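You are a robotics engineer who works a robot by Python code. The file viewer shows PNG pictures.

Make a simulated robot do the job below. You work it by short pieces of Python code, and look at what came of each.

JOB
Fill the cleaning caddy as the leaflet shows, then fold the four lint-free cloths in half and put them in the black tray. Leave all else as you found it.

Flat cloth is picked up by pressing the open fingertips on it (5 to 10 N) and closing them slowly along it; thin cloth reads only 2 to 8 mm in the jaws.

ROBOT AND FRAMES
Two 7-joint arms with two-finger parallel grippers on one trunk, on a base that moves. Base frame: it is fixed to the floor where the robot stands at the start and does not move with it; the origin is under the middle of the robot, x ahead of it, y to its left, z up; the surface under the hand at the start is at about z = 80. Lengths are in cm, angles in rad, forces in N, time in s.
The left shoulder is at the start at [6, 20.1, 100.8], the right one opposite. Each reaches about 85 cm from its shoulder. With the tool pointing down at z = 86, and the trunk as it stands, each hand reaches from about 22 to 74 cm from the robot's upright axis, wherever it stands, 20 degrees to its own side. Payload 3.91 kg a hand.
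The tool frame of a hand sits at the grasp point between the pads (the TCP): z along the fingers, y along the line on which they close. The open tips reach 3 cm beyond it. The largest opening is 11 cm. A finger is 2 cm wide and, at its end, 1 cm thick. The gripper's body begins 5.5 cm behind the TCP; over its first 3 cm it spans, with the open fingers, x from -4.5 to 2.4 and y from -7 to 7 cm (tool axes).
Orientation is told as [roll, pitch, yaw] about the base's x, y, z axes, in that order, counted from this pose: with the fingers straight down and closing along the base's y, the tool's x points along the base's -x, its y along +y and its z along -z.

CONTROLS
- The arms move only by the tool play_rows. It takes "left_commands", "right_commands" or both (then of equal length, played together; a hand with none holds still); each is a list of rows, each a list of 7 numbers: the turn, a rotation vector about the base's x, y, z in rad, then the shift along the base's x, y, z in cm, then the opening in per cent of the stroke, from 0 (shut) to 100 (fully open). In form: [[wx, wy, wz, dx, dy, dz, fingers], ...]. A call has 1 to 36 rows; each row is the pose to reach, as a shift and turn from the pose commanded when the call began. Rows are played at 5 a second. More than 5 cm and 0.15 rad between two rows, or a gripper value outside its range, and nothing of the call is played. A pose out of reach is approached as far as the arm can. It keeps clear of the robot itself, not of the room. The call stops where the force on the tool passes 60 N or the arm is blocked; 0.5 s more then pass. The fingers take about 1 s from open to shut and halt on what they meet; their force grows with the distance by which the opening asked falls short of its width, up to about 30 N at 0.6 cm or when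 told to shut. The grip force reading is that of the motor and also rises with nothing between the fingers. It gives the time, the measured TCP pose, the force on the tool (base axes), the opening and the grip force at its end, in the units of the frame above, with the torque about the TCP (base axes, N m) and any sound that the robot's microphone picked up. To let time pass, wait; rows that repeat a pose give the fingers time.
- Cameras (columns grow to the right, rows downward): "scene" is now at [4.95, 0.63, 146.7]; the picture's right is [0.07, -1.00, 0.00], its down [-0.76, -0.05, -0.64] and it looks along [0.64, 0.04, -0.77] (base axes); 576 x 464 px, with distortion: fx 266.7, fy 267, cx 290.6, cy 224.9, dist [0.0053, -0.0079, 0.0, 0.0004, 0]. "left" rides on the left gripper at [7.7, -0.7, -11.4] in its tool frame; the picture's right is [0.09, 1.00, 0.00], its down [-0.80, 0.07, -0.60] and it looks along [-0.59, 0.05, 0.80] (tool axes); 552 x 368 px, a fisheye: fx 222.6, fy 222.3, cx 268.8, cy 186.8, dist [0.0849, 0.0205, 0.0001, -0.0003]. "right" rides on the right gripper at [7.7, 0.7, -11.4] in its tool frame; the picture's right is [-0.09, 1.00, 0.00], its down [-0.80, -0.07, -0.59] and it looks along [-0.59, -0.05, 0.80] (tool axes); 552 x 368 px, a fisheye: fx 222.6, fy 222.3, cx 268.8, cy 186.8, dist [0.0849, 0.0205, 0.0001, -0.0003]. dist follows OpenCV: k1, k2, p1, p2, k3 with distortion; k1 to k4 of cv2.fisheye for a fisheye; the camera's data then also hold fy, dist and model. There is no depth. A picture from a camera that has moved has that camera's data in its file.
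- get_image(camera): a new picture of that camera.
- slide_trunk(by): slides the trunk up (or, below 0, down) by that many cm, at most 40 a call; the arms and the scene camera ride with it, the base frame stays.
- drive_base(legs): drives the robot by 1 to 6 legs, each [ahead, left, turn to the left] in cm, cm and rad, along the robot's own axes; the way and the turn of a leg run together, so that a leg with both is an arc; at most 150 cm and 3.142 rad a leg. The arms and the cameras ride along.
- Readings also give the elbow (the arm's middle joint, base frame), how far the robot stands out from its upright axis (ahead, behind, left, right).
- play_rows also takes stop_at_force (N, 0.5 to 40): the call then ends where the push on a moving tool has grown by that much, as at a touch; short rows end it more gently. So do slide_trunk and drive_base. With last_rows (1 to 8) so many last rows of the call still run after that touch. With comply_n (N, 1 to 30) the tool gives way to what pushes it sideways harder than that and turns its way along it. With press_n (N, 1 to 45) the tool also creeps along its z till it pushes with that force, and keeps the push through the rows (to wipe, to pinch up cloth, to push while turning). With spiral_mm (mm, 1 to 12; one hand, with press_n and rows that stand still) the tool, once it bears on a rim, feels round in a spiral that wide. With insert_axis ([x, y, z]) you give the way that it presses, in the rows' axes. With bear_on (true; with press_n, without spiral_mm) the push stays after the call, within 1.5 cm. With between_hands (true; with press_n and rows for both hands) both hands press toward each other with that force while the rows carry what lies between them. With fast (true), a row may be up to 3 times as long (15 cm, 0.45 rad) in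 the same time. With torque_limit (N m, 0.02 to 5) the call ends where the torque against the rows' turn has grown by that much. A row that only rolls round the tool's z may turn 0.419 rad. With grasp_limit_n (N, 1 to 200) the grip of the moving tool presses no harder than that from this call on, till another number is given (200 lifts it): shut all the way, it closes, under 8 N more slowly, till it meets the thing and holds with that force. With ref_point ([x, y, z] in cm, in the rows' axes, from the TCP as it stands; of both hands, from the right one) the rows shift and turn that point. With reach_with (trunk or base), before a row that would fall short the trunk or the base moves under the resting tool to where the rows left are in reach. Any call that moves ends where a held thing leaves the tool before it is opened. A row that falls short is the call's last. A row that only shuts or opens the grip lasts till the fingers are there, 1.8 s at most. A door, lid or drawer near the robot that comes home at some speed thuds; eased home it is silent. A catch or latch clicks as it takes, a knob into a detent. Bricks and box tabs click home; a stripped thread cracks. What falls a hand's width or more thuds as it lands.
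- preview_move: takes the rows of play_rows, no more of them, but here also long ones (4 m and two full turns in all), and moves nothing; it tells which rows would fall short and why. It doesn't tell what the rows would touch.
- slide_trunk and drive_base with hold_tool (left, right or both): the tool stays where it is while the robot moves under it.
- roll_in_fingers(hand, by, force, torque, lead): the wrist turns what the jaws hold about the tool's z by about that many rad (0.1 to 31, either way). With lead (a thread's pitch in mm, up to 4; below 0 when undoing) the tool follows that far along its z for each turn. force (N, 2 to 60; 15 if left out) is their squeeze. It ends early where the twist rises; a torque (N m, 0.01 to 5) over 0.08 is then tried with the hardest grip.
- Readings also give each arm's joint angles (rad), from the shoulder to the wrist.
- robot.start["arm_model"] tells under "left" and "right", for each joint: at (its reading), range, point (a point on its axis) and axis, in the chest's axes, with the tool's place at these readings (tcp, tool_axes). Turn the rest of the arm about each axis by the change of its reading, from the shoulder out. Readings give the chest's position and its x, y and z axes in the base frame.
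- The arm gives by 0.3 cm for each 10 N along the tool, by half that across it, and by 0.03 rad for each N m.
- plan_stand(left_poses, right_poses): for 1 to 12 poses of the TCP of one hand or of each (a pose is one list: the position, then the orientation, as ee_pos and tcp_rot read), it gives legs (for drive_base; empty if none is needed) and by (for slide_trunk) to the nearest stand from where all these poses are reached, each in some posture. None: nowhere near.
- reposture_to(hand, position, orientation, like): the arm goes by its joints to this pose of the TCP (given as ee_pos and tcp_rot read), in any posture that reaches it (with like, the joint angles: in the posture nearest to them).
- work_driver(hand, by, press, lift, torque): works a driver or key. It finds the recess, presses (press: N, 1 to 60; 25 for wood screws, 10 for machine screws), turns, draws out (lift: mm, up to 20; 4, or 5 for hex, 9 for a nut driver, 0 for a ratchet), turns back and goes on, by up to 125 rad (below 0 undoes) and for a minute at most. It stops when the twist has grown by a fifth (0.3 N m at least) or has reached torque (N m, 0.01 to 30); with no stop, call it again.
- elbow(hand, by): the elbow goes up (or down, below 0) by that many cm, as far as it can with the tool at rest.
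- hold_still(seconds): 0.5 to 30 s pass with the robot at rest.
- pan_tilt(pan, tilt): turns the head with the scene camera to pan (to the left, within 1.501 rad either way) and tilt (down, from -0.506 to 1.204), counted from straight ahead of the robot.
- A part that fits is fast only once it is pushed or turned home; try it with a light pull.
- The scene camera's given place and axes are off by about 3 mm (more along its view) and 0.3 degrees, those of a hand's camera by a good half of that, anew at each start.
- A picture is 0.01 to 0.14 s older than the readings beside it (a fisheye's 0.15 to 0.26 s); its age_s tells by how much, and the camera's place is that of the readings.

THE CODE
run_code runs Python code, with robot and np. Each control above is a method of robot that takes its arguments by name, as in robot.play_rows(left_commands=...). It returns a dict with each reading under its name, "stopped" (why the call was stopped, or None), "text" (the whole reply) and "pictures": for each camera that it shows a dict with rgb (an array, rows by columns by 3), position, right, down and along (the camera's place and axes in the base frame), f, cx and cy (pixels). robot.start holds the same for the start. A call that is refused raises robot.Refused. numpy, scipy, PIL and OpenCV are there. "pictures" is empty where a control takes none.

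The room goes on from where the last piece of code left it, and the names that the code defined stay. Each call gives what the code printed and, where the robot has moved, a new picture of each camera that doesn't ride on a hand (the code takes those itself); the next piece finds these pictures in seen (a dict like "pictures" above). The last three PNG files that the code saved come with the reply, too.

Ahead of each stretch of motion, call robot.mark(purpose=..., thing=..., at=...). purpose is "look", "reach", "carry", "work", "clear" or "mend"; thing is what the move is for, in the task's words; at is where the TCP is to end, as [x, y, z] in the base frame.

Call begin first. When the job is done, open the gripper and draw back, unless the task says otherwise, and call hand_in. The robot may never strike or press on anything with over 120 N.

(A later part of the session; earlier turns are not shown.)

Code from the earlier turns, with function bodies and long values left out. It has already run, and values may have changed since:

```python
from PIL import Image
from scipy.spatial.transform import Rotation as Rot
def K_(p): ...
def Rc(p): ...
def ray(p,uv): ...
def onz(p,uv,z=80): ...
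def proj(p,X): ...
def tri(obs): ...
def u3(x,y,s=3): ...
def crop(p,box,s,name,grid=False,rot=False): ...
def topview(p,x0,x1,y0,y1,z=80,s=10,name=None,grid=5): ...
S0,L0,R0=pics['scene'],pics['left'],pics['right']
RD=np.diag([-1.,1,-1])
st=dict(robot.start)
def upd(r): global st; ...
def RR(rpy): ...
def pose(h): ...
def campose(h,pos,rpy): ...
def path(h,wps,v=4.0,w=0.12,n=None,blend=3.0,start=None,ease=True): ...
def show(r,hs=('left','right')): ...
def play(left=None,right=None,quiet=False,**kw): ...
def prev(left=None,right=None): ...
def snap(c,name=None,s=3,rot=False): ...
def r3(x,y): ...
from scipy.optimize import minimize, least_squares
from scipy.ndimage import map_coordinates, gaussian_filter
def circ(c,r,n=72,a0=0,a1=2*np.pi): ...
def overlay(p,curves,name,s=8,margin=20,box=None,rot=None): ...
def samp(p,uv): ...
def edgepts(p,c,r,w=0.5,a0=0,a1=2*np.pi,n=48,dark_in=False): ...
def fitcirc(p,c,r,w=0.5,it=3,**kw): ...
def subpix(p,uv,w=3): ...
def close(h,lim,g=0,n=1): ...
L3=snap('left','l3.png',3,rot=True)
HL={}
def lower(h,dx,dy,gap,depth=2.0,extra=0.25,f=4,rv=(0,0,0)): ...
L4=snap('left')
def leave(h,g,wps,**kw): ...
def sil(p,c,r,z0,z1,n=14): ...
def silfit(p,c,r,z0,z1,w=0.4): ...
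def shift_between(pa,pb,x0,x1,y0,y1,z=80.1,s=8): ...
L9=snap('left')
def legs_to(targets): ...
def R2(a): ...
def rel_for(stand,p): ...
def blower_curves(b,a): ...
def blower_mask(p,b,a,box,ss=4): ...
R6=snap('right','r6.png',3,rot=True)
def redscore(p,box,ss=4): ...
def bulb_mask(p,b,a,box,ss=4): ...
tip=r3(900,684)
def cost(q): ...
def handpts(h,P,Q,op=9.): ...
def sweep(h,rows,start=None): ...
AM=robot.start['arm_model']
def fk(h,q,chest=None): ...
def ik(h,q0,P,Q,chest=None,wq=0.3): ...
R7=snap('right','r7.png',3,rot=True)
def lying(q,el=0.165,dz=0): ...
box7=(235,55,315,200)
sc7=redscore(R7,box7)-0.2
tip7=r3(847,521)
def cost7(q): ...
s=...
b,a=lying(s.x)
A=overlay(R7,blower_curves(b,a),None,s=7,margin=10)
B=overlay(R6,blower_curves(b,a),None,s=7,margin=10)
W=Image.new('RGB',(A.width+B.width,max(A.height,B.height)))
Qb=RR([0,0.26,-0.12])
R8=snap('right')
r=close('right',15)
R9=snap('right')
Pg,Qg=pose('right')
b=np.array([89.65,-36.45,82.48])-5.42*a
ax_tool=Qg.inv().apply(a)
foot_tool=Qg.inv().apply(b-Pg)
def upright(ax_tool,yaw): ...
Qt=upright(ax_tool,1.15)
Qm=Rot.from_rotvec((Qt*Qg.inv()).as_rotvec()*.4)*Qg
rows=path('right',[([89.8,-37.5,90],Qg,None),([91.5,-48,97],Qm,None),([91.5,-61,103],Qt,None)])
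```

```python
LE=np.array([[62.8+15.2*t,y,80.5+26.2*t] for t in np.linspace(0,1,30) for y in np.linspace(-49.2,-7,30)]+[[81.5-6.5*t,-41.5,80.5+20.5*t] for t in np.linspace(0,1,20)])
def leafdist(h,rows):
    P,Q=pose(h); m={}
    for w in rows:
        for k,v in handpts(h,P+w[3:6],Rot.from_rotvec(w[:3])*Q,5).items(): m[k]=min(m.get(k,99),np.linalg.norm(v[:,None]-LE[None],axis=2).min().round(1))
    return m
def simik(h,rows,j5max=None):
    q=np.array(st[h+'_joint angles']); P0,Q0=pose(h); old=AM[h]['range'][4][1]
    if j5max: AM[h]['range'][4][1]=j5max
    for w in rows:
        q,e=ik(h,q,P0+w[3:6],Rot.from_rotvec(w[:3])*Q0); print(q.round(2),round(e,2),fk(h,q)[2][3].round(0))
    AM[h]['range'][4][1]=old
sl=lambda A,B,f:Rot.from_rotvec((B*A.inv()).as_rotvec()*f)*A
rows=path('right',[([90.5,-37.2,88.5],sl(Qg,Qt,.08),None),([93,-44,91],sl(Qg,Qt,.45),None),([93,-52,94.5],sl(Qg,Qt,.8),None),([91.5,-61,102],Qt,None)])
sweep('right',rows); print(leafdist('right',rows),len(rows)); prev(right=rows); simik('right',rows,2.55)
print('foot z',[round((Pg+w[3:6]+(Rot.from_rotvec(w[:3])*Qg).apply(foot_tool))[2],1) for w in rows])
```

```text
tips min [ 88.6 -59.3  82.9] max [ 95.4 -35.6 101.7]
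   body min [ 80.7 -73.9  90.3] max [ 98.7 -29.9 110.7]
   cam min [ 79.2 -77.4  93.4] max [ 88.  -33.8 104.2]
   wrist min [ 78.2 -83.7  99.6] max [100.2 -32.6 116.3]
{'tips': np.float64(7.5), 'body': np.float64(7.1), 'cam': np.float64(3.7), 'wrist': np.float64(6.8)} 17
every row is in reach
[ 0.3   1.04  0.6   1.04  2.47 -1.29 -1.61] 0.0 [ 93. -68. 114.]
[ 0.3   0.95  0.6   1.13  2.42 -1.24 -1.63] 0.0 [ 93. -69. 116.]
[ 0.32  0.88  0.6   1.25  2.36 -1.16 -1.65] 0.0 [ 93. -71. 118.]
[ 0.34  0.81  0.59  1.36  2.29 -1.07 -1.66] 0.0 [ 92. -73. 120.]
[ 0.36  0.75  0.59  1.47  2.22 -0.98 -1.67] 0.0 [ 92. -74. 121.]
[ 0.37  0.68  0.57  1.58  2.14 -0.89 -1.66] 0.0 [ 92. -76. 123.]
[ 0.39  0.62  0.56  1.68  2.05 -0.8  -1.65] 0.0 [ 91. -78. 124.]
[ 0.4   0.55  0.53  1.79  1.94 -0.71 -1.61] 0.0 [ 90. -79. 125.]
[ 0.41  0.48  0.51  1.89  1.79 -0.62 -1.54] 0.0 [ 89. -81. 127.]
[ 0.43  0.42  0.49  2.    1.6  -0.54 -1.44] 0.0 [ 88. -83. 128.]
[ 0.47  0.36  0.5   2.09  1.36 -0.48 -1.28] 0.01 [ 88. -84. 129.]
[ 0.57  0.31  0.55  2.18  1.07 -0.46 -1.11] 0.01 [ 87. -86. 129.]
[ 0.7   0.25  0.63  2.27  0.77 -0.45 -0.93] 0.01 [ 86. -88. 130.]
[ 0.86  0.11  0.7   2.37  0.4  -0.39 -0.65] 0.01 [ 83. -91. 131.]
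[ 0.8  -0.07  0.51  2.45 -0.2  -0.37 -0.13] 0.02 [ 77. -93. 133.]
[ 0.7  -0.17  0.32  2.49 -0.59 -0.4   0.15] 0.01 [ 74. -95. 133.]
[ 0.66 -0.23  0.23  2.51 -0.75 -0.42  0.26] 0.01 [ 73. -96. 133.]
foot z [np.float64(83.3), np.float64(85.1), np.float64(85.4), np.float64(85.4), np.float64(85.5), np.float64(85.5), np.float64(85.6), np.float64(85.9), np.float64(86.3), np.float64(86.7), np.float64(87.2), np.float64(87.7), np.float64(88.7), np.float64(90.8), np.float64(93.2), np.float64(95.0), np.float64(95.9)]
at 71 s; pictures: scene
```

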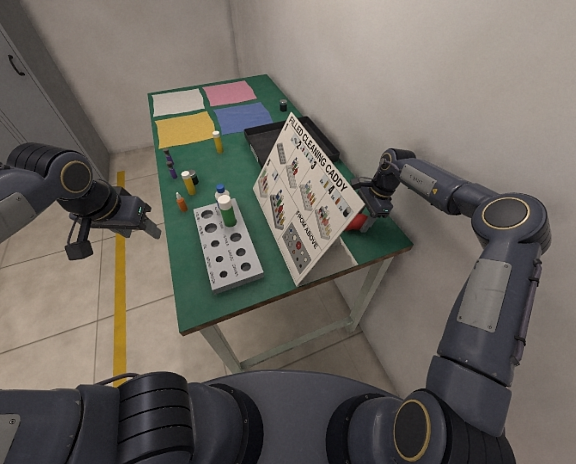

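```python
rows=path('right',[([90.5,-37.2,88.5],sl(Qg,Qt,.08),None),([93,-44,91],sl(Qg,Qt,.45),None),([93.5,-52,94.5],sl(Qg,Qt,.8),None),([93,-58,101],Qt,None)],w=0.11)
print(leafdist('right',rows),len(rows)); prev(right=rows)
robot.mark(purpose='carry',thing='blower',at=[93,-58,101])
r=play(right=rows); print(r['right_joint angles'])
R10=snap('right'); P,Q=pose('right')
overlay(R10,blower_curves(P+Q.apply(foot_tool),Q.apply(ax_tool)),'o.png',s=5,margin=45)
legs,tr=legs_to([(24,-88,0.95),(-5,-56,0),(0,-15,0),(8,12,0)]); print(legs)
x0,y0,t0=st['robot x, y, heading']
for x,y,th in tr[::2]:
    print(np.round([x,y,th],1),'leg dist %.0f'%np.hypot(x-34,y+46),'right',(R2(th-t0)@(P[:2]-[x0,y0])+[x,y]).round(0),'left',(R2(th-t0)@(pose('left')[0][:2]-[x0,y0])+[x,y]).round(0))
```

```text
{'tips': np.float64(7.4), 'body': np.float64(7.3), 'cam': np.float64(3.7), 'wrist': np.float64(7.0)} 19
every row is in reach
t 75.7 stopped=None
 right pos [93.01, -57.96, 101.03] rot [0.01, -1.14, 1.145] F [-0.3, 0.9, -0.6] op 4.83 ff 14.4 elbow [76.0, -92.9, 133.5]
 right joints allow a turn about the tool's z of: [2.967, -4.189]
[1.009, -0.099, 0.627, 2.431, -0.581, -0.443, 0.119]
[[-14.46, 19.27, -0.199], [-11.59, 43.33, -0.95], [5.0, 41.0, 0.0], [8.0, 27.0, 0.0]]
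[ 47.9 -85.1   1.1] leg dist 41 right [ 93. -58.] left [ 32. -36.]
[ 40.  -86.6   1.1] leg dist 41 right [ 87. -63.] left [ 28. -37.]
[ 32.  -87.5   1. ] leg dist 42 right [ 80. -67.] left [ 23. -37.]
[ 24. -88.   1.] leg dist 43 right [ 74. -70.] left [ 18. -37.]
[ 17.2 -84.8   0.8] leg dist 42 right [ 69. -75.] left [ 20. -34.]
[  5.6 -75.5   0.5] leg dist 41 right [ 58. -83.] left [ 24. -28.]
[ -2.5 -63.    0.2] leg dist 40 right [ 45. -86.] left [ 30. -23.]
[ -5. -56.   0.] leg dist 40 right [ 38. -86.] left [ 33. -22.]
[ -3.3 -42.3   0. ] leg dist 38 right [ 40. -72.] left [35. -8.]
[ -1.7 -28.7   0. ] leg dist 40 right [ 42. -59.] left [36.  6.]
[  0. -15.   0.] leg dist 46 right [ 43. -45.] left [38. 19.]
[  1.3 -10.5   0. ] leg dist 48 right [ 45. -41.] left [39. 24.]
[ 4.  -1.5  0. ] leg dist 54 right [ 47. -32.] left [42. 33.]
[6.7 7.5 0. ] leg dist 60 right [ 50. -23.] left [45. 42.]
at 76 s; pictures: scene, o.png
```

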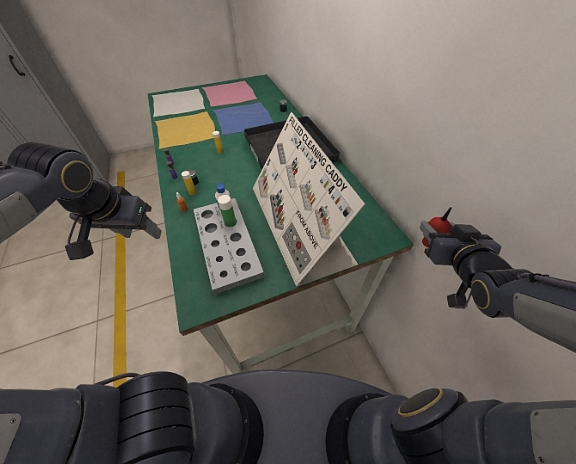

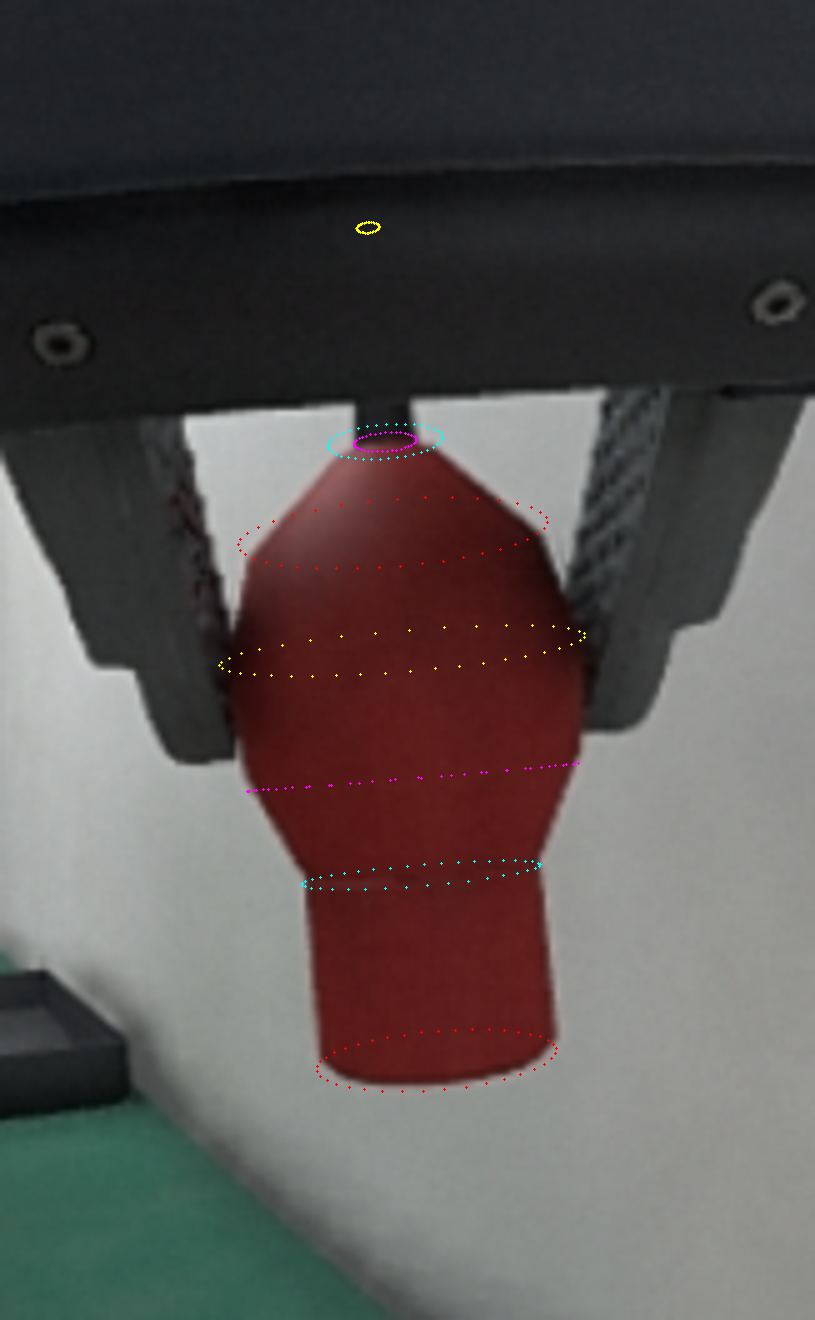

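```python
legs,tr=legs_to([(24,-88,0.95),(-5,-56,0),(2,1,0)]); print(legs)
robot.mark(purpose='carry',thing='blower',at=[45.3,-29,101])
r=upd(robot.drive_base(legs=legs)); show(r); print(r['robot x, y, heading'],r['stands out'])
R11=snap('right','r11.png',3,rot=True); S13=snap('scene')
P,Q=pose('right'); Qp=upright(ax_tool,0.0); print(Qp.as_euler('xyz'),Qp.apply(foot_tool))
```

```text
[[-14.46, 19.27, -0.199], [-11.59, 43.33, -0.95], [7.0, 57.0, 0.0]]
t 82.9 stopped=None
 left pos [39.62, 35.85, 104.0] rot [-0.005, -0.298, 0.003] F [0.1, -0.5, -0.1] op 5.43 ff 0.1 elbow [3.1, 41.5, 128.1]
 right pos [44.75, -28.48, 101.03] rot [0.012, -1.14, -0.007] F [0.5, 0.4, -0.7] op 4.83 ff 14.2 elbow [6.0, -27.2, 133.5]
[1.48, 1.61, 0.001] [46.0, 29.0, 47.0, 36.0]
[ 5.70749108e-03 -1.14577729e+00 -4.33680869e-19] [ 1.55348577e+00  6.42015571e-04 -6.13643670e+00]
at 83 s; pictures: scene, r11.png
```

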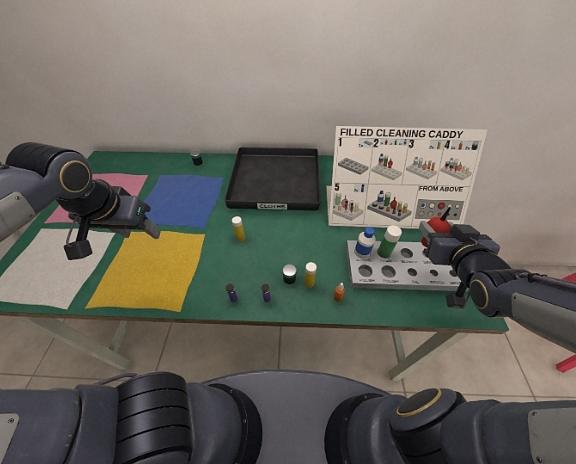

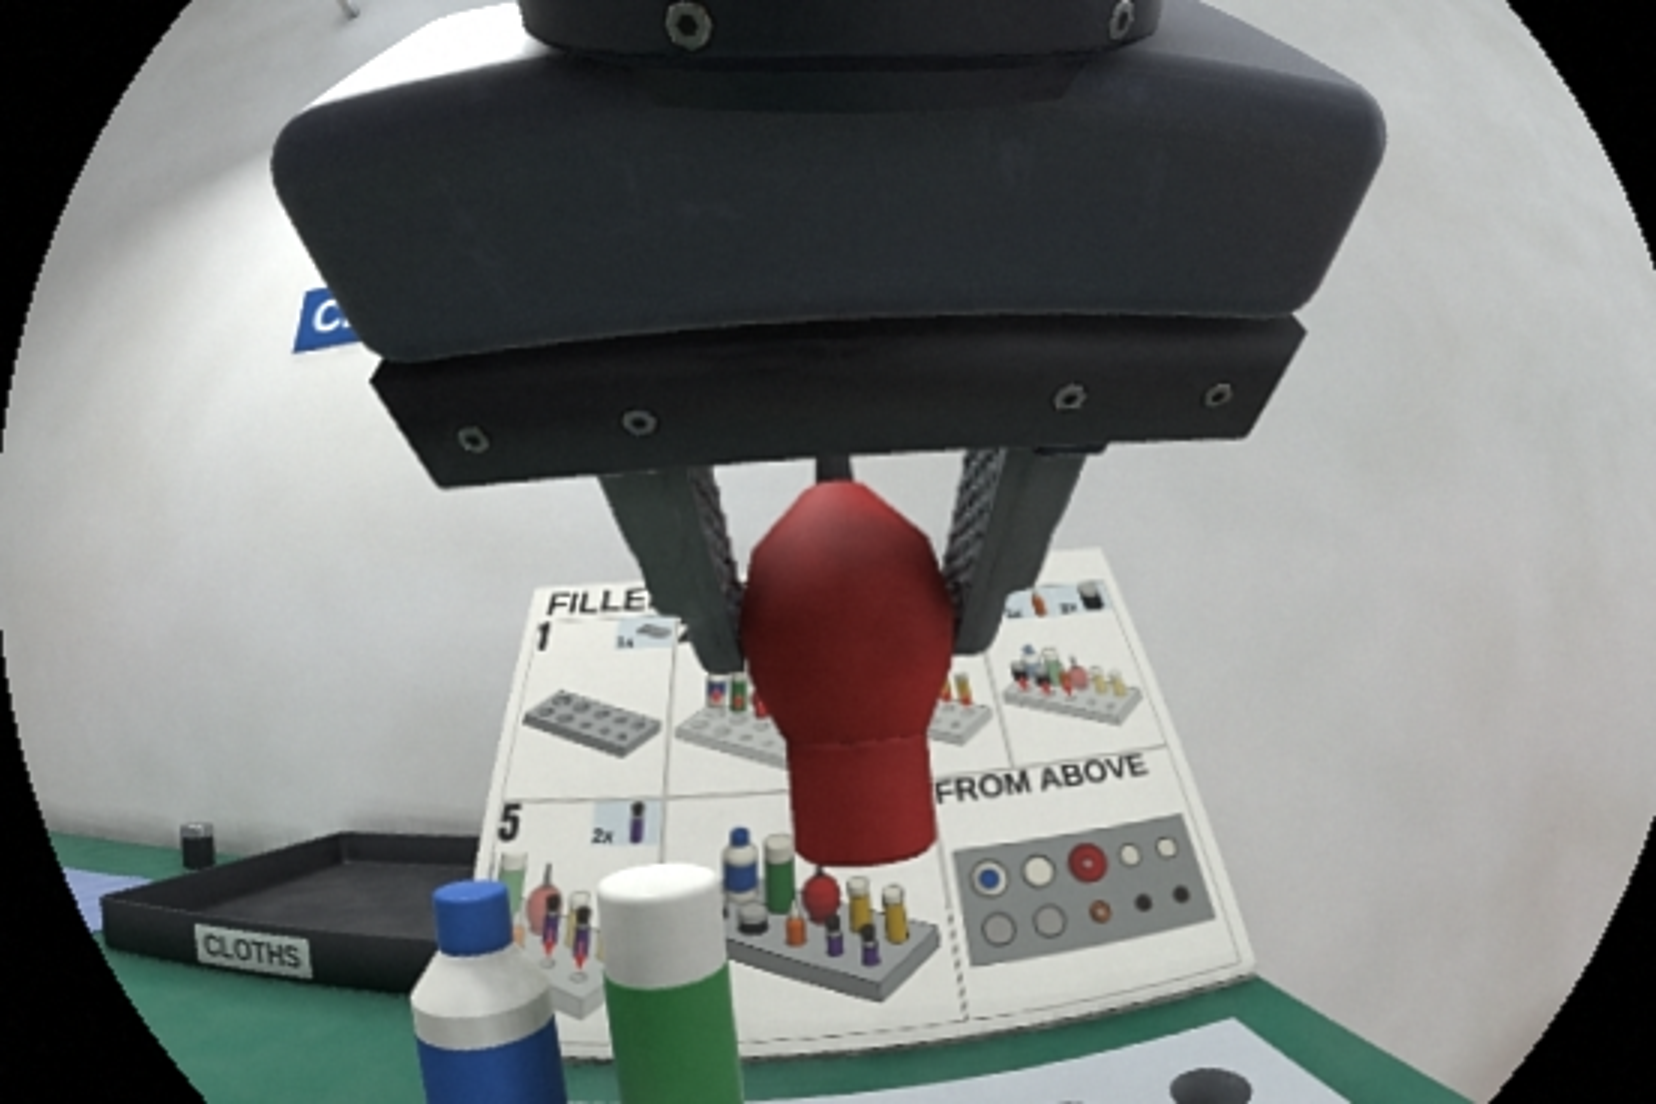

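```python
fo=Qp.apply(foot_tool); tgt=np.array([51.45,-28.75,83.6])-fo; print(tgt)
rows=path('right',[(tgt+[-1.2,0,4],Qp,None),(tgt,Qp,None)],v=3); sweep('right',rows); prev(right=rows)
robot.mark(purpose='carry',thing='blower',at=tgt.round(1).tolist())
r=play(right=rows)
R12=snap('right','r12.png',3,rot=True); P,Q=pose('right'); ft=P+Q.apply(foot_tool); print(ft)
overlay(R12,blower_curves(ft,Q.apply(ax_tool))[:2]+[circ(HL[k][0]+[0,.25,-.1],HL[k][1]) for k in ('blow','sw1','oil','po2','br1')],'o.png',s=6)
S14=snap('scene'); crop(S14,(370,200,500,320),9,'o2.png')
```

```text
[ 49.89651423 -28.75064202  89.7364367 ]
   tips min [ 47.8 -29.7  87.6] max [ 53.  -27.5  99.4]
   body min [ 34.4 -35.8  89.8] max [ 46.8 -21.6 108.4]
   cam min [ 28.1 -30.1  84.7] max [ 38.1 -25.9 100.5]
   wrist min [ 21.6 -33.8  91.4] max [ 38.2 -23.7 114.1]
every row is in reach
t 84.5 stopped=None
 right pos [49.91, -28.72, 89.7] rot [0.011, -1.148, -0.005] F [0.6, 0.3, -0.4] op 4.83 ff 14.4 elbow [18.2, -40.5, 124.1]
 right joints allow a turn about the tool's z of: [5.76, -4.712]
[ 51.47715596 -28.70631175  83.56705546]
at 84 s; pictures: scene, r12.png, o2.png
```

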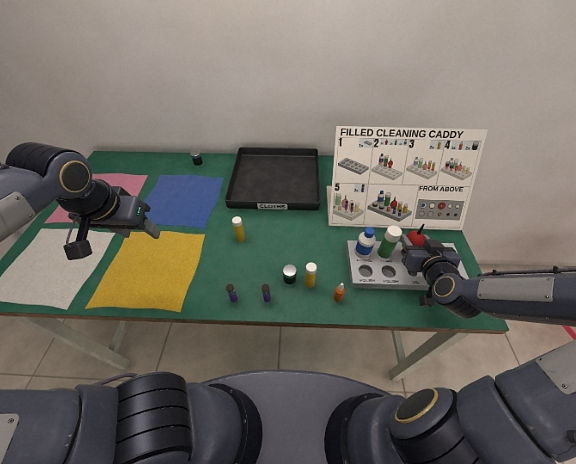

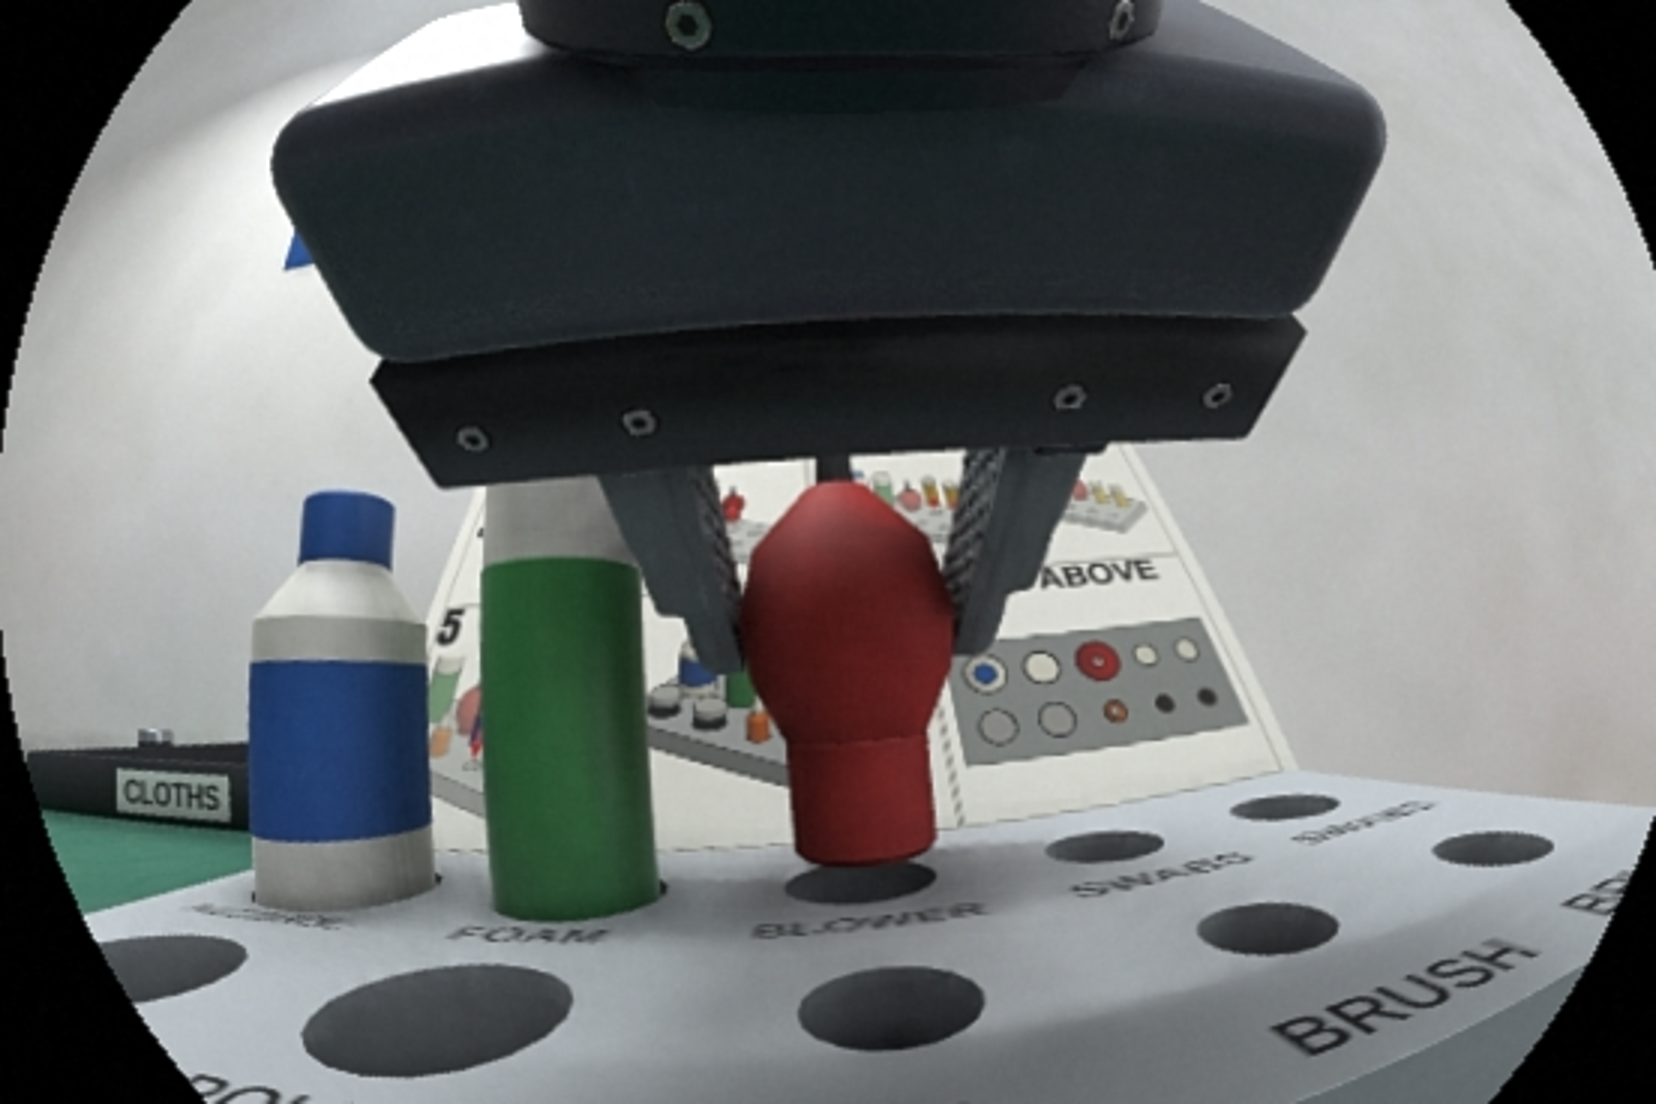

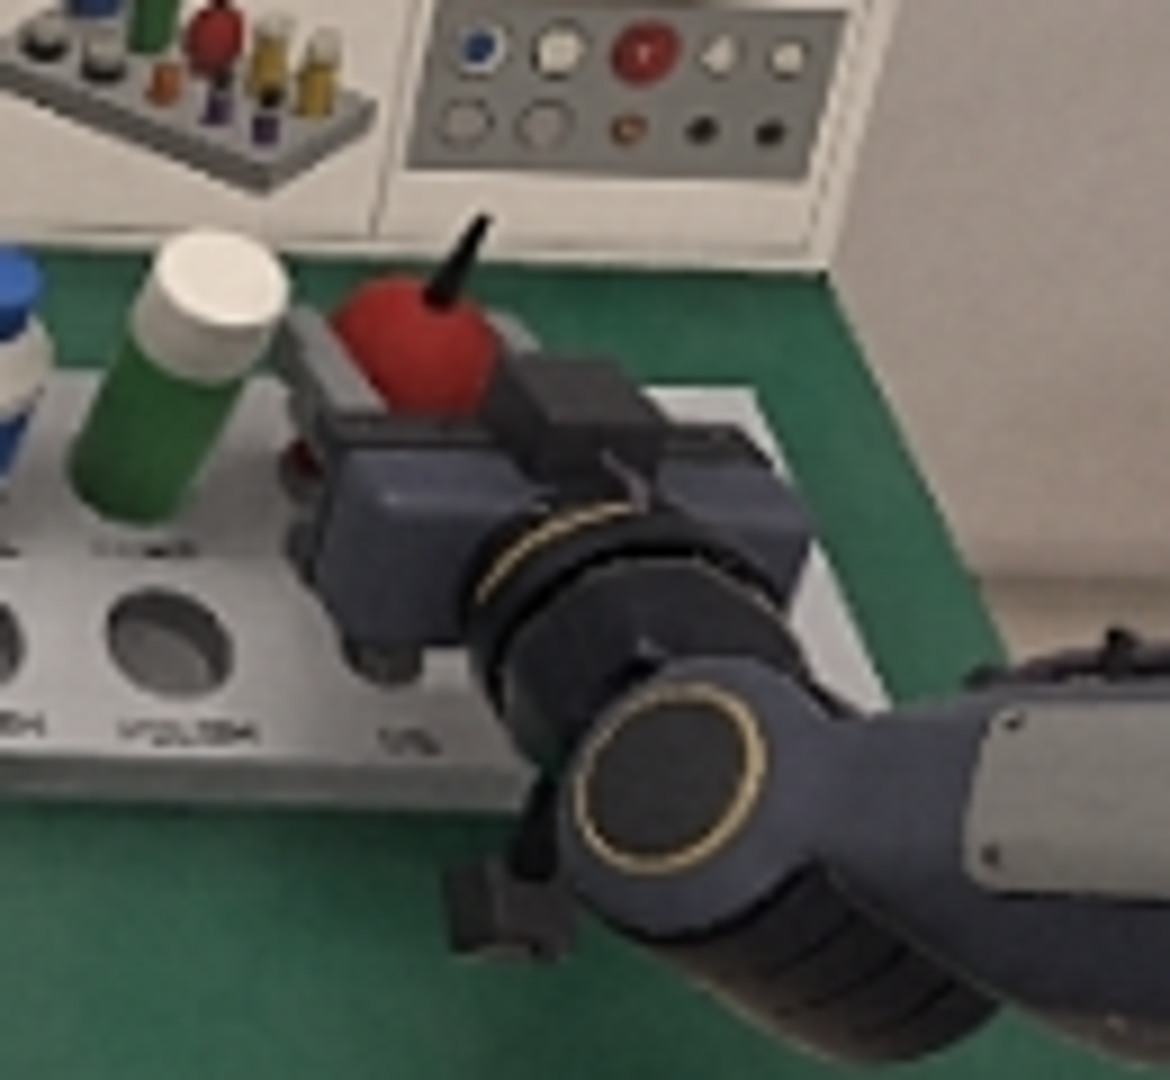

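```python
def edge_near(p,uv,nrm,w=3,dark_in=True):
    ts=np.linspace(-w,w,int(w*8)+1); out=[];ok=[]
    for u,n in zip(uv,nrm):
        v=samp(p,u+ts[:,None]*n); d=np.gradient(v,axis=0); g=d.mean(1) if dark_in else np.linalg.norm(d,axis=1)
        g=gaussian_filter(g,1.5); i=int(np.argmax(g)); lo=hi=i
        while lo>0 and g[lo-1]>.5*g[i]: lo-=1
        while hi<len(g)-1 and g[hi+1]>.5*g[i]: hi+=1
        ww=g[lo:hi+1]-.5*g[i]+1e-9; out.append(u+n*(ts[lo:hi+1]*ww).sum()/ww.sum()); ok.append(0<i<len(g)-1 and g[i]>1.5)
    return np.array(out),np.array(ok)
PAT={k:(v[0].copy(),round(v[1]+0.03,2)) for k,v in HL.items()}
def fitcaddy(p,keys,t0=(0,.25,-.1),scale=1.0,arcs={},verbose=True,w0=7,rotprior=0.003):
    c0=PAT['blow'][0]; X=[];T=[]
    for k in keys:
        a=np.linspace(*arcs.get(k,(0,2*np.pi)),40,endpoint=False); c,r=PAT[k]
        X.append(((c-c0)+r*np.c_[np.cos(a),np.sin(a),0*a])*scale); T.append(np.c_[-np.sin(a),np.cos(a),0*a])
    X=np.vstack(X);T=np.vstack(T); q=np.r_[t0,0,0,0,0.]
    W=lambda q,X:Rot.from_rotvec(q[3:6]).apply(X)+c0+q[:3]
    for w in (w0,4,2.5,2):
        uv=proj(p,W(q,X)); tg=proj(p,W(q,X+.01*T))-uv; n=np.c_[tg[:,1],-tg[:,0]]; n/=np.linalg.norm(n,axis=1,keepdims=True)
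        o=proj(p,W(q,X+.01*np.c_[T[:,1],-T[:,0],T[:,2]]))-uv; n*=np.sign((n*o).sum(1))[:,None]
        e,ok=edge_near(p,uv,n,w)
        f=lambda q:np.r_[(((proj(p,W(q,X))-e)*n).sum(1)+q[6])[ok],q[3:6]/rotprior,q[6]*3]
        s=least_squares(f,q,loss='soft_l1',f_scale=.3); q=s.x
    if verbose: print('t',q[:3].round(2),'rot',q[3:6].round(4),'bias px %.2f'%q[6],'med res %.2f'%np.median(np.abs(s.fun)))
    return {k:W(q,((PAT[k][0]-c0)*scale)[None])[0] for k in PAT}
half=(np.pi*.55,np.pi*1.45)
for sc_ in (1.0,0.995,0.99):
    print('scale',sc_)
    H=fitcaddy(R12,['blow','sw1','sw2','oil','po2','br1','br2'],scale=sc_,arcs={'blow':half}); print(' R12',H['blow'].round(2))
    H=fitcaddy(R0,['foam','blow','sw1','sw2','oil','po1','po2','br1','br2'],scale=sc_,t0=(.25,.2,-.3),w0=3); print(' R0',H['blow'].round(2))
    H=fitcaddy(L3,['foam','blow','sw1','sw2','oil','po1','po2','br1','br2'],scale=sc_,t0=(0,0,0),w0=3); print(' L3',H['blow'].round(2))
    H=fitcaddy(L4,['foam','blow','sw1','sw2','oil','po1','po2','br1','br2'],scale=sc_,t0=(0,0,0),w0=3); print(' L4',H['blow'].round(2))
    H=fitcaddy(L9,['blow','sw1','sw2','oil','po1','po2','br1'],scale=sc_,t0=(0,.2,-.2),w0=5); print(' L9',H['blow'].round(2))
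print(silfit(R12,ft,1.6,ft[2]+.9,ft[2]+2.1,w=.3)); print(silfit(R10,(lambda P,Q:P+Q.apply(foot_tool))(np.array([93.01,-57.96,101.03]),RR([0.01,-1.14,1.145])),1.6,95.4,97,w=.3))
```

```text
scale 1.0
t [0.37 0.42 0.22] rot [0.0017 0.0012 0.0026] bias px -0.35 med res 0.10
 R12 [ 51.79 -28.57  82.82]
t [ 0.35  0.09 -0.38] rot [0.0013 0.     0.0003] bias px -0.28 med res 0.07
 R0 [ 51.77 -28.9   82.22]
t [ 0. -0. -0.] rot [-0.0006 -0.0001 -0.0001] bias px -0.27 med res 0.07
 L3 [ 51.42 -28.99  82.6 ]
t [0.01 0.03 0.03] rot [-0.0009 -0.0012 -0.0001] bias px -0.28 med res 0.09
 L4 [ 51.43 -28.96  82.63]
t [-0.07  0.21 -0.25] rot [-0.0002 -0.     -0.0001] bias px -0.28 med res 0.11
 L9 [ 51.36 -28.78  82.35]
scale 0.995
t [0.3  0.42 0.25] rot [0.0017 0.0012 0.0027] bias px -0.35 med res 0.10
 R12 [ 51.72 -28.57  82.85]
t [ 0.28  0.21 -0.23] rot [0.0013 0.     0.0003] bias px -0.28 med res 0.07
 R0 [ 51.7  -28.77  82.37]
t [-0.04  0.06  0.1 ] rot [-0.0006 -0.0001 -0.0001] bias px -0.27 med res 0.07
 L3 [ 51.39 -28.93  82.7 ]
t [-0.03  0.09  0.12] rot [-0.0009 -0.0012 -0.0001] bias px -0.28 med res 0.09
 L4 [ 51.39 -28.9   82.72]
t [-0.14  0.24 -0.2 ] rot [-0.0002 -0.     -0.0001] bias px -0.28 med res 0.11
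 L9 [ 51.28 -28.75  82.4 ]
scale 0.99
t [0.22 0.42 0.27] rot [0.0017 0.0012 0.0027] bias px -0.35 med res 0.10
 R12 [ 51.64 -28.56  82.87]
t [ 0.2   0.34 -0.08] rot [0.0013 0.     0.0003] bias px -0.28 med res 0.07
 R0 [ 51.62 -28.64  82.52]
t [-0.07  0.12  0.21] rot [-0.0006 -0.0001 -0.0001] bias px -0.27 med res 0.07
 L3 [ 51.35 -28.87  82.81]
t [-0.07  0.15  0.2 ] rot [-0.0009 -0.0012 -0.0001] bias px -0.28 med res 0.09
 L4 [ 51.35 -28.84  82.8 ]
t [-0.21  0.26 -0.14] rot [-0.0002 -0.     -0.0001] bias px -0.28 med res 0.11
 L9 [ 51.21 -28.72  82.46]
{'bearing': np.float64(-0.03757561659849942), 'r_at_D': np.float64(1.5785975615817913), 'D': np.float64(15.145958814740803), 'D_for_r': np.float64(15.35130592708044), 'c_sameD': array([ 51.48, -28.76]), 'c_for_r': array([ 51.68, -28.77])}
{'bearing': np.float64(1.1115031594776905), 'r_at_D': np.float64(1.585723978119736), 'D': np.float64(15.201267900307124), 'D_for_r': np.float64(15.338122508137337), 'c_sameD': array([ 93.65, -56.58]), 'c_for_r': array([ 93.71, -56.46])}
at 84 s; pictures: none, as the robot has not moved
```

```python
robot.mark(purpose='carry',thing='blower',at=[50.03,-28.53,87.0])
r=lower('right',0.12,0.19,0.85,depth=1.86,extra=0.4,f=3)
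R13=snap('right'); crop(R13,(200,50,380,220),6,'o.png',rot=True)
```

```text
t 87.0 stopped=stopped in row 10 (right hand): the force on the tool changed by as much as was asked; the commanded pose now lies on the row's line, as far along as the tool got
 right pos [50.07, -28.55, 87.2] rot [0.011, -1.147, -0.005] F [0.7, 0.3, -0.5] op 4.83 ff 14.2 elbow [20.2, -41.8, 121.7]
 right joints allow a turn about the tool's z of: [5.585, -4.538] | stopped in row 10 (right hand): the force on the tool changed by as much as was asked; the commanded pose now lies on the row's line, as far along as the tool got
at 87 s; pictures: scene, o.png
```

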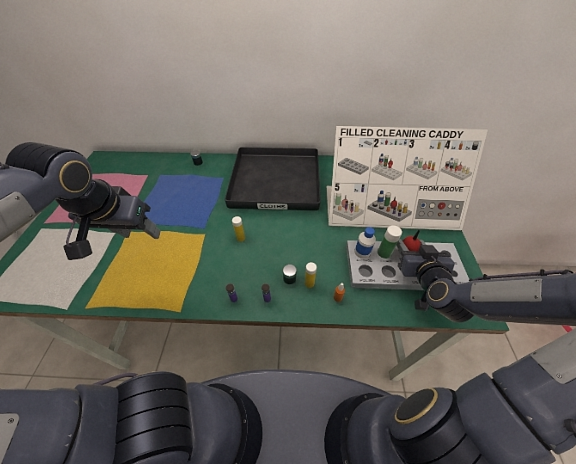

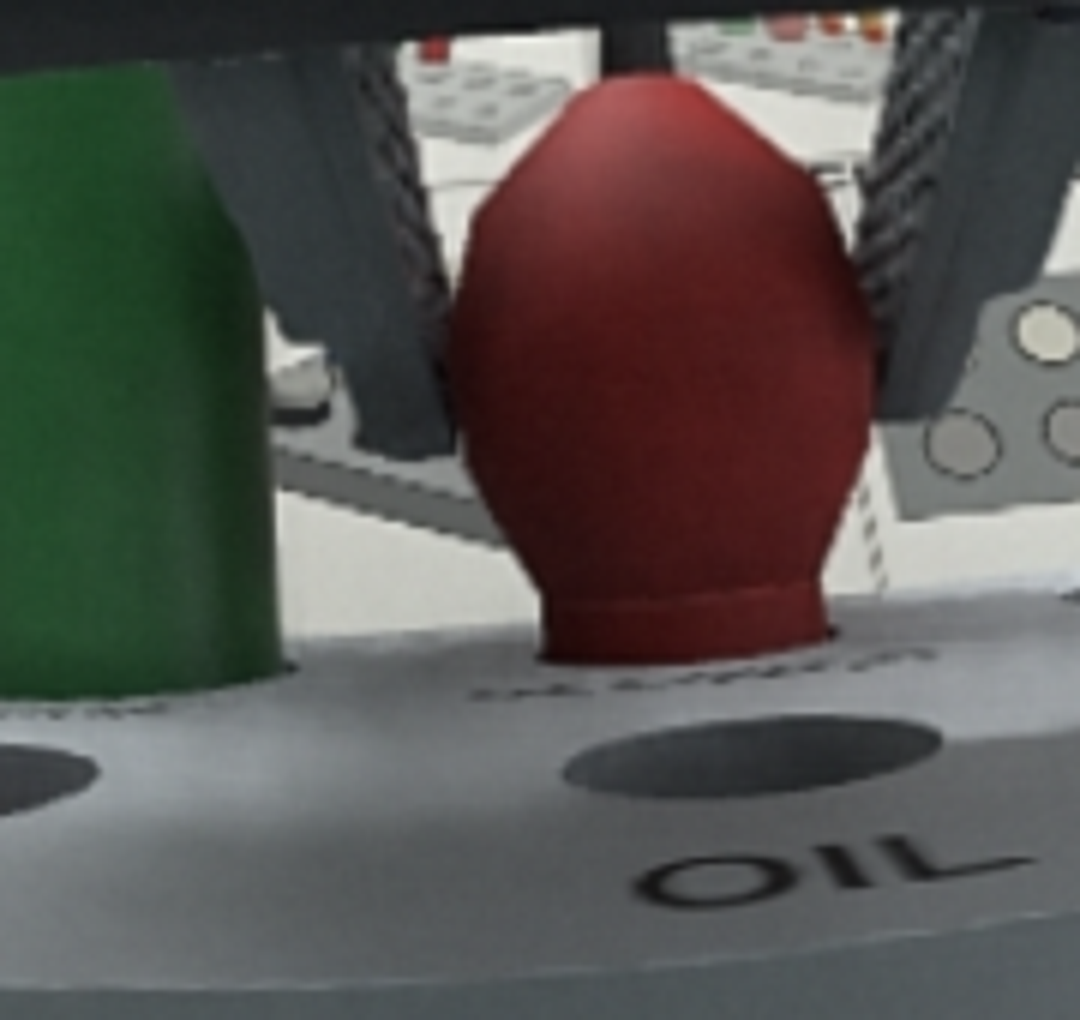

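```python
OB={'alc':[51.3,-16.15,2.2,92.8],'foam':[51.35,-22.3,1.9,93.1],'bulb':[51.5,-28.7,2.45,88.5],'noz':[51.5,-28.7,.5,92.8],
    'swab1':[41.75,-1.0,1.3,89.1],'swab2':[56.1,20.3,1.3,89.1],'pol1':[42.95,4.45,1.8,85],'pol2':[93.05,43.8,1.8,85],'oil':[38.15,-8.45,1.15,88],'br1':[36.35,18.7,1,87],'br2':[36.75,10,1,87]}
def handdense(h,P,Q,op):
    s=-1 if h=='left' else 1
    d={'fing':[[x,y*(op/2+t*(1 if z>0 else 1.75)),z] for x in(-1,0,1) for y in(-1,1) for t in(0,1) for z in np.linspace(-5.5,3,9)],
       'body':[[x,y,z] for x in(-2.6,0,2.4) for y in np.linspace(-7,7,15) for z in(-5.5,-8,-11)]+[[-4.5,y,z] for y in(-2,0,2) for z in(-5.5,-9)],
       'cam':[[7.7+a,.7*s+b,-11.4+c] for a in(-2,0,2.5) for b in(-2,0,2) for c in(-3,1)],
       'wrist':[[4.5*np.cos(t),4.5*np.sin(t),z] for t in np.linspace(0,6.28,12) for z in(-14,-19,-24)]}
    return {k:P+Q.apply(np.array(v,float)@RD) for k,v in d.items()}
def clear(h,rows,held=None,skip=(),start=None,lim=1.5):
    P,Q=pose(h) if start is None else start; m={}
    R=np.vstack([np.r_[np.zeros(6),rows[0][6] if held else st[h+'_opening']/.11],rows]); R=np.vstack([(R[:-1]+R[1:])/2,rows])
    for w in R:
        p=P+w[3:6]; q=Rot.from_rotvec(w[:3])*Q; D=handdense(h,p,q,st[h+'_opening'] if held else w[6]*.11)
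        if held: D['held']=np.vstack([circ(p+q.apply(held[0])+[0,0,dz],held[1],12) for dz in(0,2,4)])
        for k,v in D.items():
            for o,(x,y,rad,top) in OB.items():
                if o in skip: continue
                d=np.hypot(np.maximum(np.hypot(v[:,0]-x,v[:,1]-y)-rad,0),np.maximum(v[:,2]-top,0)).min(); m[k,o]=min(m.get((k,o),99),d)
            if k!='held': m[k,'table']=min(m.get((k,'table'),99),v[:,2].min()-80)
            m[k,'leaf']=min(m.get((k,'leaf'),99),np.linalg.norm(v[::3,None]-LE[None,::2],axis=2).min())
    print('close:',{k:round(float(v),1) for k,v in m.items() if v<lim})
P,Q=pose('right')
rows=leave('right',50,[(P+[-5.5,0,4],None,50),([42,-20,99],[0,-.7,0],50),([41.75,-1.0,95.5],[0,0,0],50)])
clear('right',rows); prev(right=rows); print(len(rows))
robot.mark(purpose='reach',thing='swab tube',at=[41.75,-1,95.5])
r=play(right=rows); print(r['right_joint angles'])
R14=snap('right','r14.png',3,rot=True)
```

```text
close: {('fing', 'foam'): 0.2, ('fing', 'bulb'): 0.0}
every row is in reach
14
t 91.9 stopped=None
 right pos [41.78, -0.96, 95.54] rot [-0.004, 0.004, 0.002] F [0.5, 0.6, -0.1] op 5.55 ff 0.1 elbow [29.2, -28.1, 125.0]
 right joints allow a turn about the tool's z of: [5.411, -1.222]
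[0.045, 0.689, 0.853, 1.777, 2.346, -1.285, -2.004]
at 92 s; pictures: scene, r14.png
```

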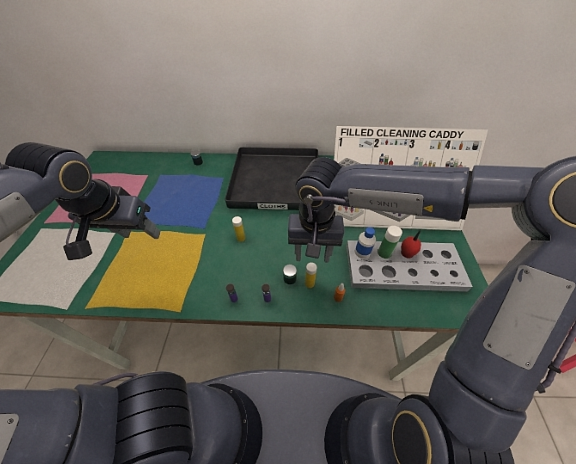

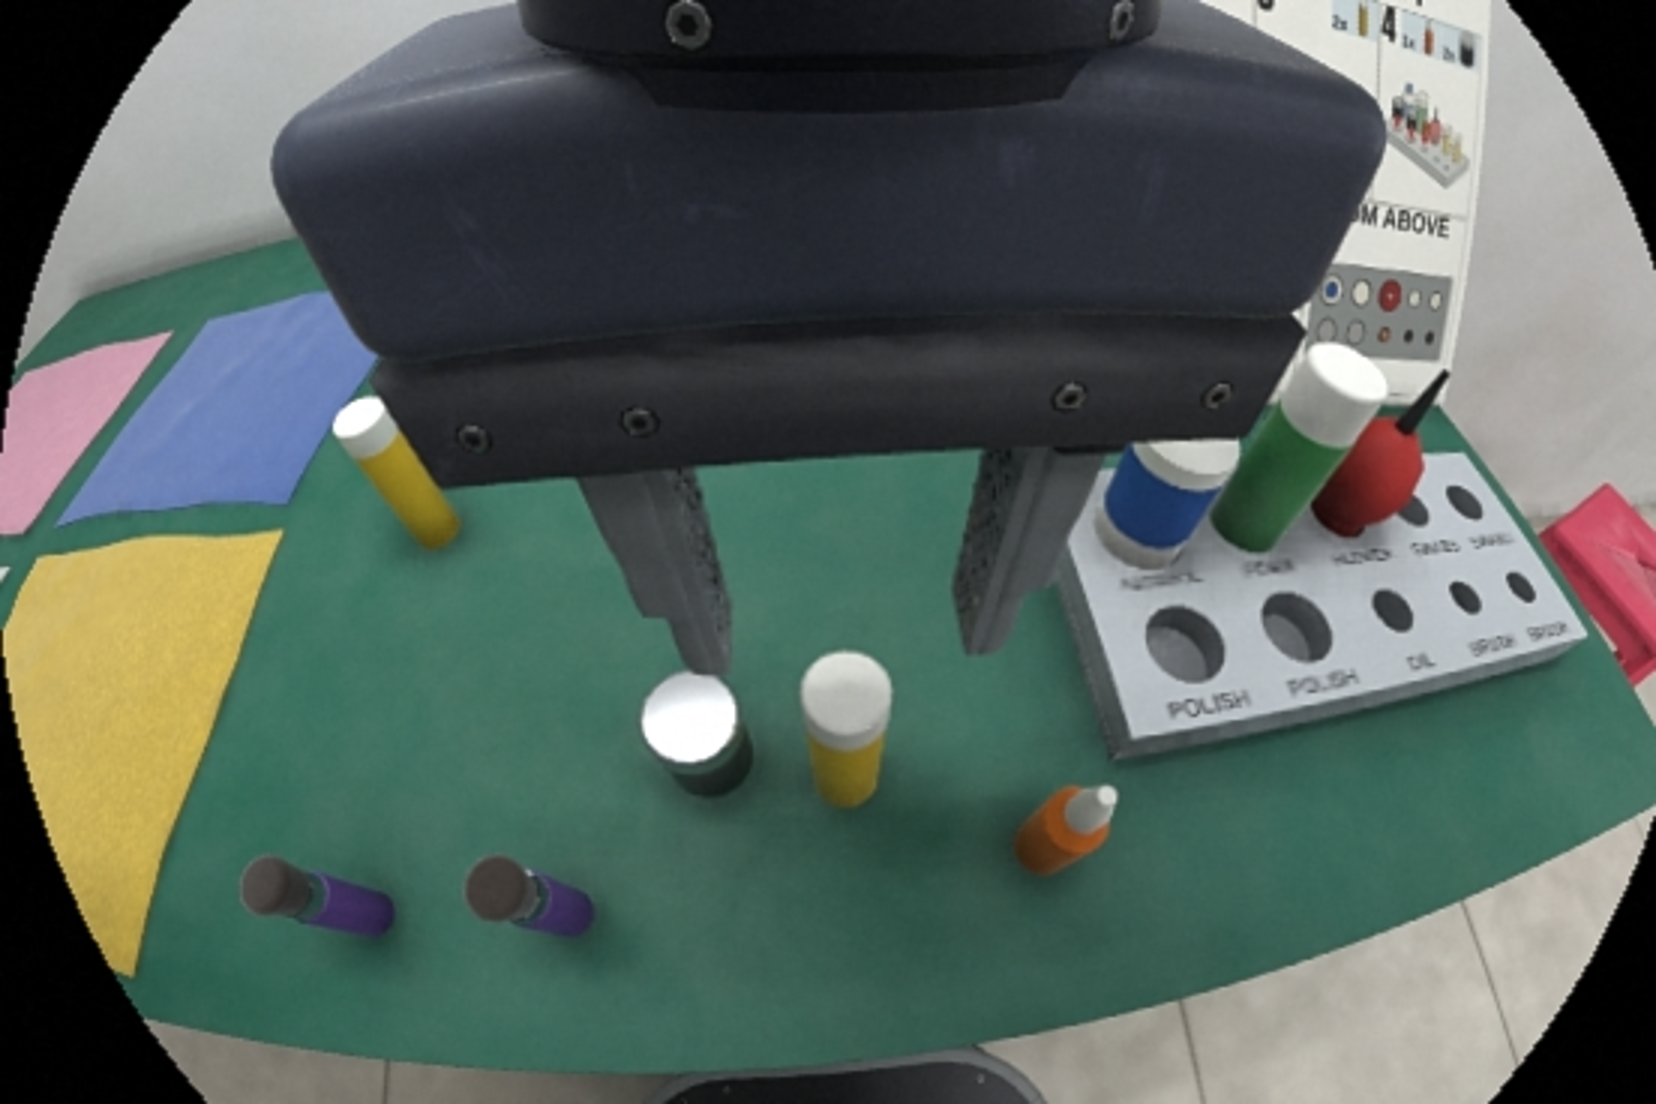

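```python
print('swab1',tri([(R0,u3(890,279)),(R14,r3(846,690))]),'oil',tri([(R0,u3(660,187)),(R14,r3(1108,796))]),'pol1',tri([(R0,u3(1013,279)),(R14,r3(689,716))]))
print('br1',tri([(R0,u3(1372,134)),(R14,r3(264,888))]),'br2',tri([(R0,u3(1180,125)),(R14,r3(493,890))]))
print(fitcirc(R14,[41.8,-1,88.8],1.3,w=.25,a0=-1.6,a1=1.6)); print(fitcirc(R14,[41.8,-1,79.8],1.3,w=.25,a0=np.pi*.6,a1=np.pi*1.4)); print(silfit(R14,[41.8,-1],1.3,81,86,w=.25))
H14=fitcaddy(R14,['sw2','oil','po1','po2','br1','br2'],scale=.993,t0=(.25,.25,-.2),w0=3); print({k:v.round(2).tolist() for k,v in H14.items()})
```

```text
swab1 (array([41.82, -1.07, 89.32]), [array([0.2, 0.2]), array([-0.3, -0.2])]) oil (array([38.18, -8.45, 87.98]), [array([0.1, 0.1]), array([-0.1, -0.1])]) pol1 (array([42.95,  4.27, 85.3 ]), [array([0.3, 0.1]), array([-0.4, -0.2])])
br1 (array([36.42, 18.78, 86.57]), [array([ 0.5, -0.1]), array([-0.6,  0.1])]) br2 (array([36.87,  9.99, 86.72]), [array([0.2, 0. ]), array([-0.3, -0.1])])
(array([42.00491939, -1.05891694, 88.8       ]), np.float64(1.3309256641202067), np.float64(0.008444827342374284))
(array([42.10768306, -1.07270995, 79.8       ]), np.float64(1.2978247950570363), np.float64(0.006128652602180984))
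{'bearing': np.float64(-0.08906915292342209), 'r_at_D': np.float64(1.2467220138359505), 'D': np.float64(7.667600667744767), 'D_for_r': np.float64(7.995271405691099), 'c_sameD': array([41.8 , -1.03]), 'c_for_r': array([42.12, -1.06])}
t [ 0.36  0.22 -0.11] rot [0.002  0.0002 0.0002] bias px -0.28 med res 0.09
{'alc': [51.53, -16.13, 82.52], 'foam': [51.66, -22.35, 82.5], 'blow': [51.78, -28.76, 82.49], 'sw1': [51.89, -34.59, 82.48], 'sw2': [51.98, -39.82, 82.47], 'po1': [45.35, -16.24, 82.52], 'po2': [45.46, -22.45, 82.5], 'oil': [45.58, -28.86, 82.49], 'br1': [45.68, -34.7, 82.48], 'br2': [45.77, -39.94, 82.47]}
at 92 s; pictures: none, as the robot has not moved
```

```python
ZT=79.9  # table height as the right camera sees it, looking down
robot.mark(purpose='reach',thing='swab tube',at=[41.9,-1.06,89.2])
r=play(right=path('right',[([41.9,-1.06,89.2],[0,0,0],44)],v=2.5))
R15=snap('right'); c=fitcirc(R15,[42.05,-1.06,ZT],1.3,w=.3,a0=np.pi*.6,a1=np.pi*1.4); print(c)
assert np.hypot(c[0][0]-42.05,c[0][1]+1.06)<.4 and c[2]<.03
r=close('right',8)
R16=snap('right'); Pg,Qg=pose('right'); c=fitcirc(R16,c[0],1.3,w=.25,a0=np.pi*.6,a1=np.pi*1.4); print(c)
foot_tool=Qg.inv().apply(c[0]-Pg); off=c[0]-Pg
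tgt=np.r_[H14['sw1'][:2],83.6]-off
rows=path('right',[(Pg+[0.3,-.3,6],Qg,None),([44,-20,95.5],None,None),([46.5,tgt[1]-.3,95.5],None,None),(tgt+[0,0,2],None,None),(tgt,None,None)],blend=2.5)
clear('right',rows,held=(foot_tool,1.3),skip=['swab1']); prev(right=rows); print(len(rows),tgt)
overlay(R16,[circ(c[0],c[1])],'o.png',s=6,margin=50)
```

```text
t 93.3 stopped=None
 right pos [41.88, -1.14, 89.18] rot [0.002, -0.002, 0.004] F [0.5, 0.7, 0.4] op 4.83 ff 0.0 elbow [31.6, -27.8, 122.8]
 right joints allow a turn about the tool's z of: [5.411, -1.222]
(array([41.86009003, -1.08598848, 79.9       ]), np.float64(1.255060083552978), np.float64(0.00566030853763988))
t 95.5 stopped=None
 right pos [41.92, -1.06, 89.19] rot [-0.002, -0.002, 0.004] F [0.4, 0.6, 0.1] op 2.62 ff 5.7 elbow [31.7, -27.6, 122.8]
 right joints allow a turn about the tool's z of: [5.411, -1.222]
(array([42.07590431, -0.98136146, 79.9       ]), np.float64(1.2749816946208328), np.float64(0.0049335336037230615))
close: {}
every row is in reach
14 [ 51.73418641 -34.6667677   92.89      ]
at 96 s; pictures: scene, o.png
```

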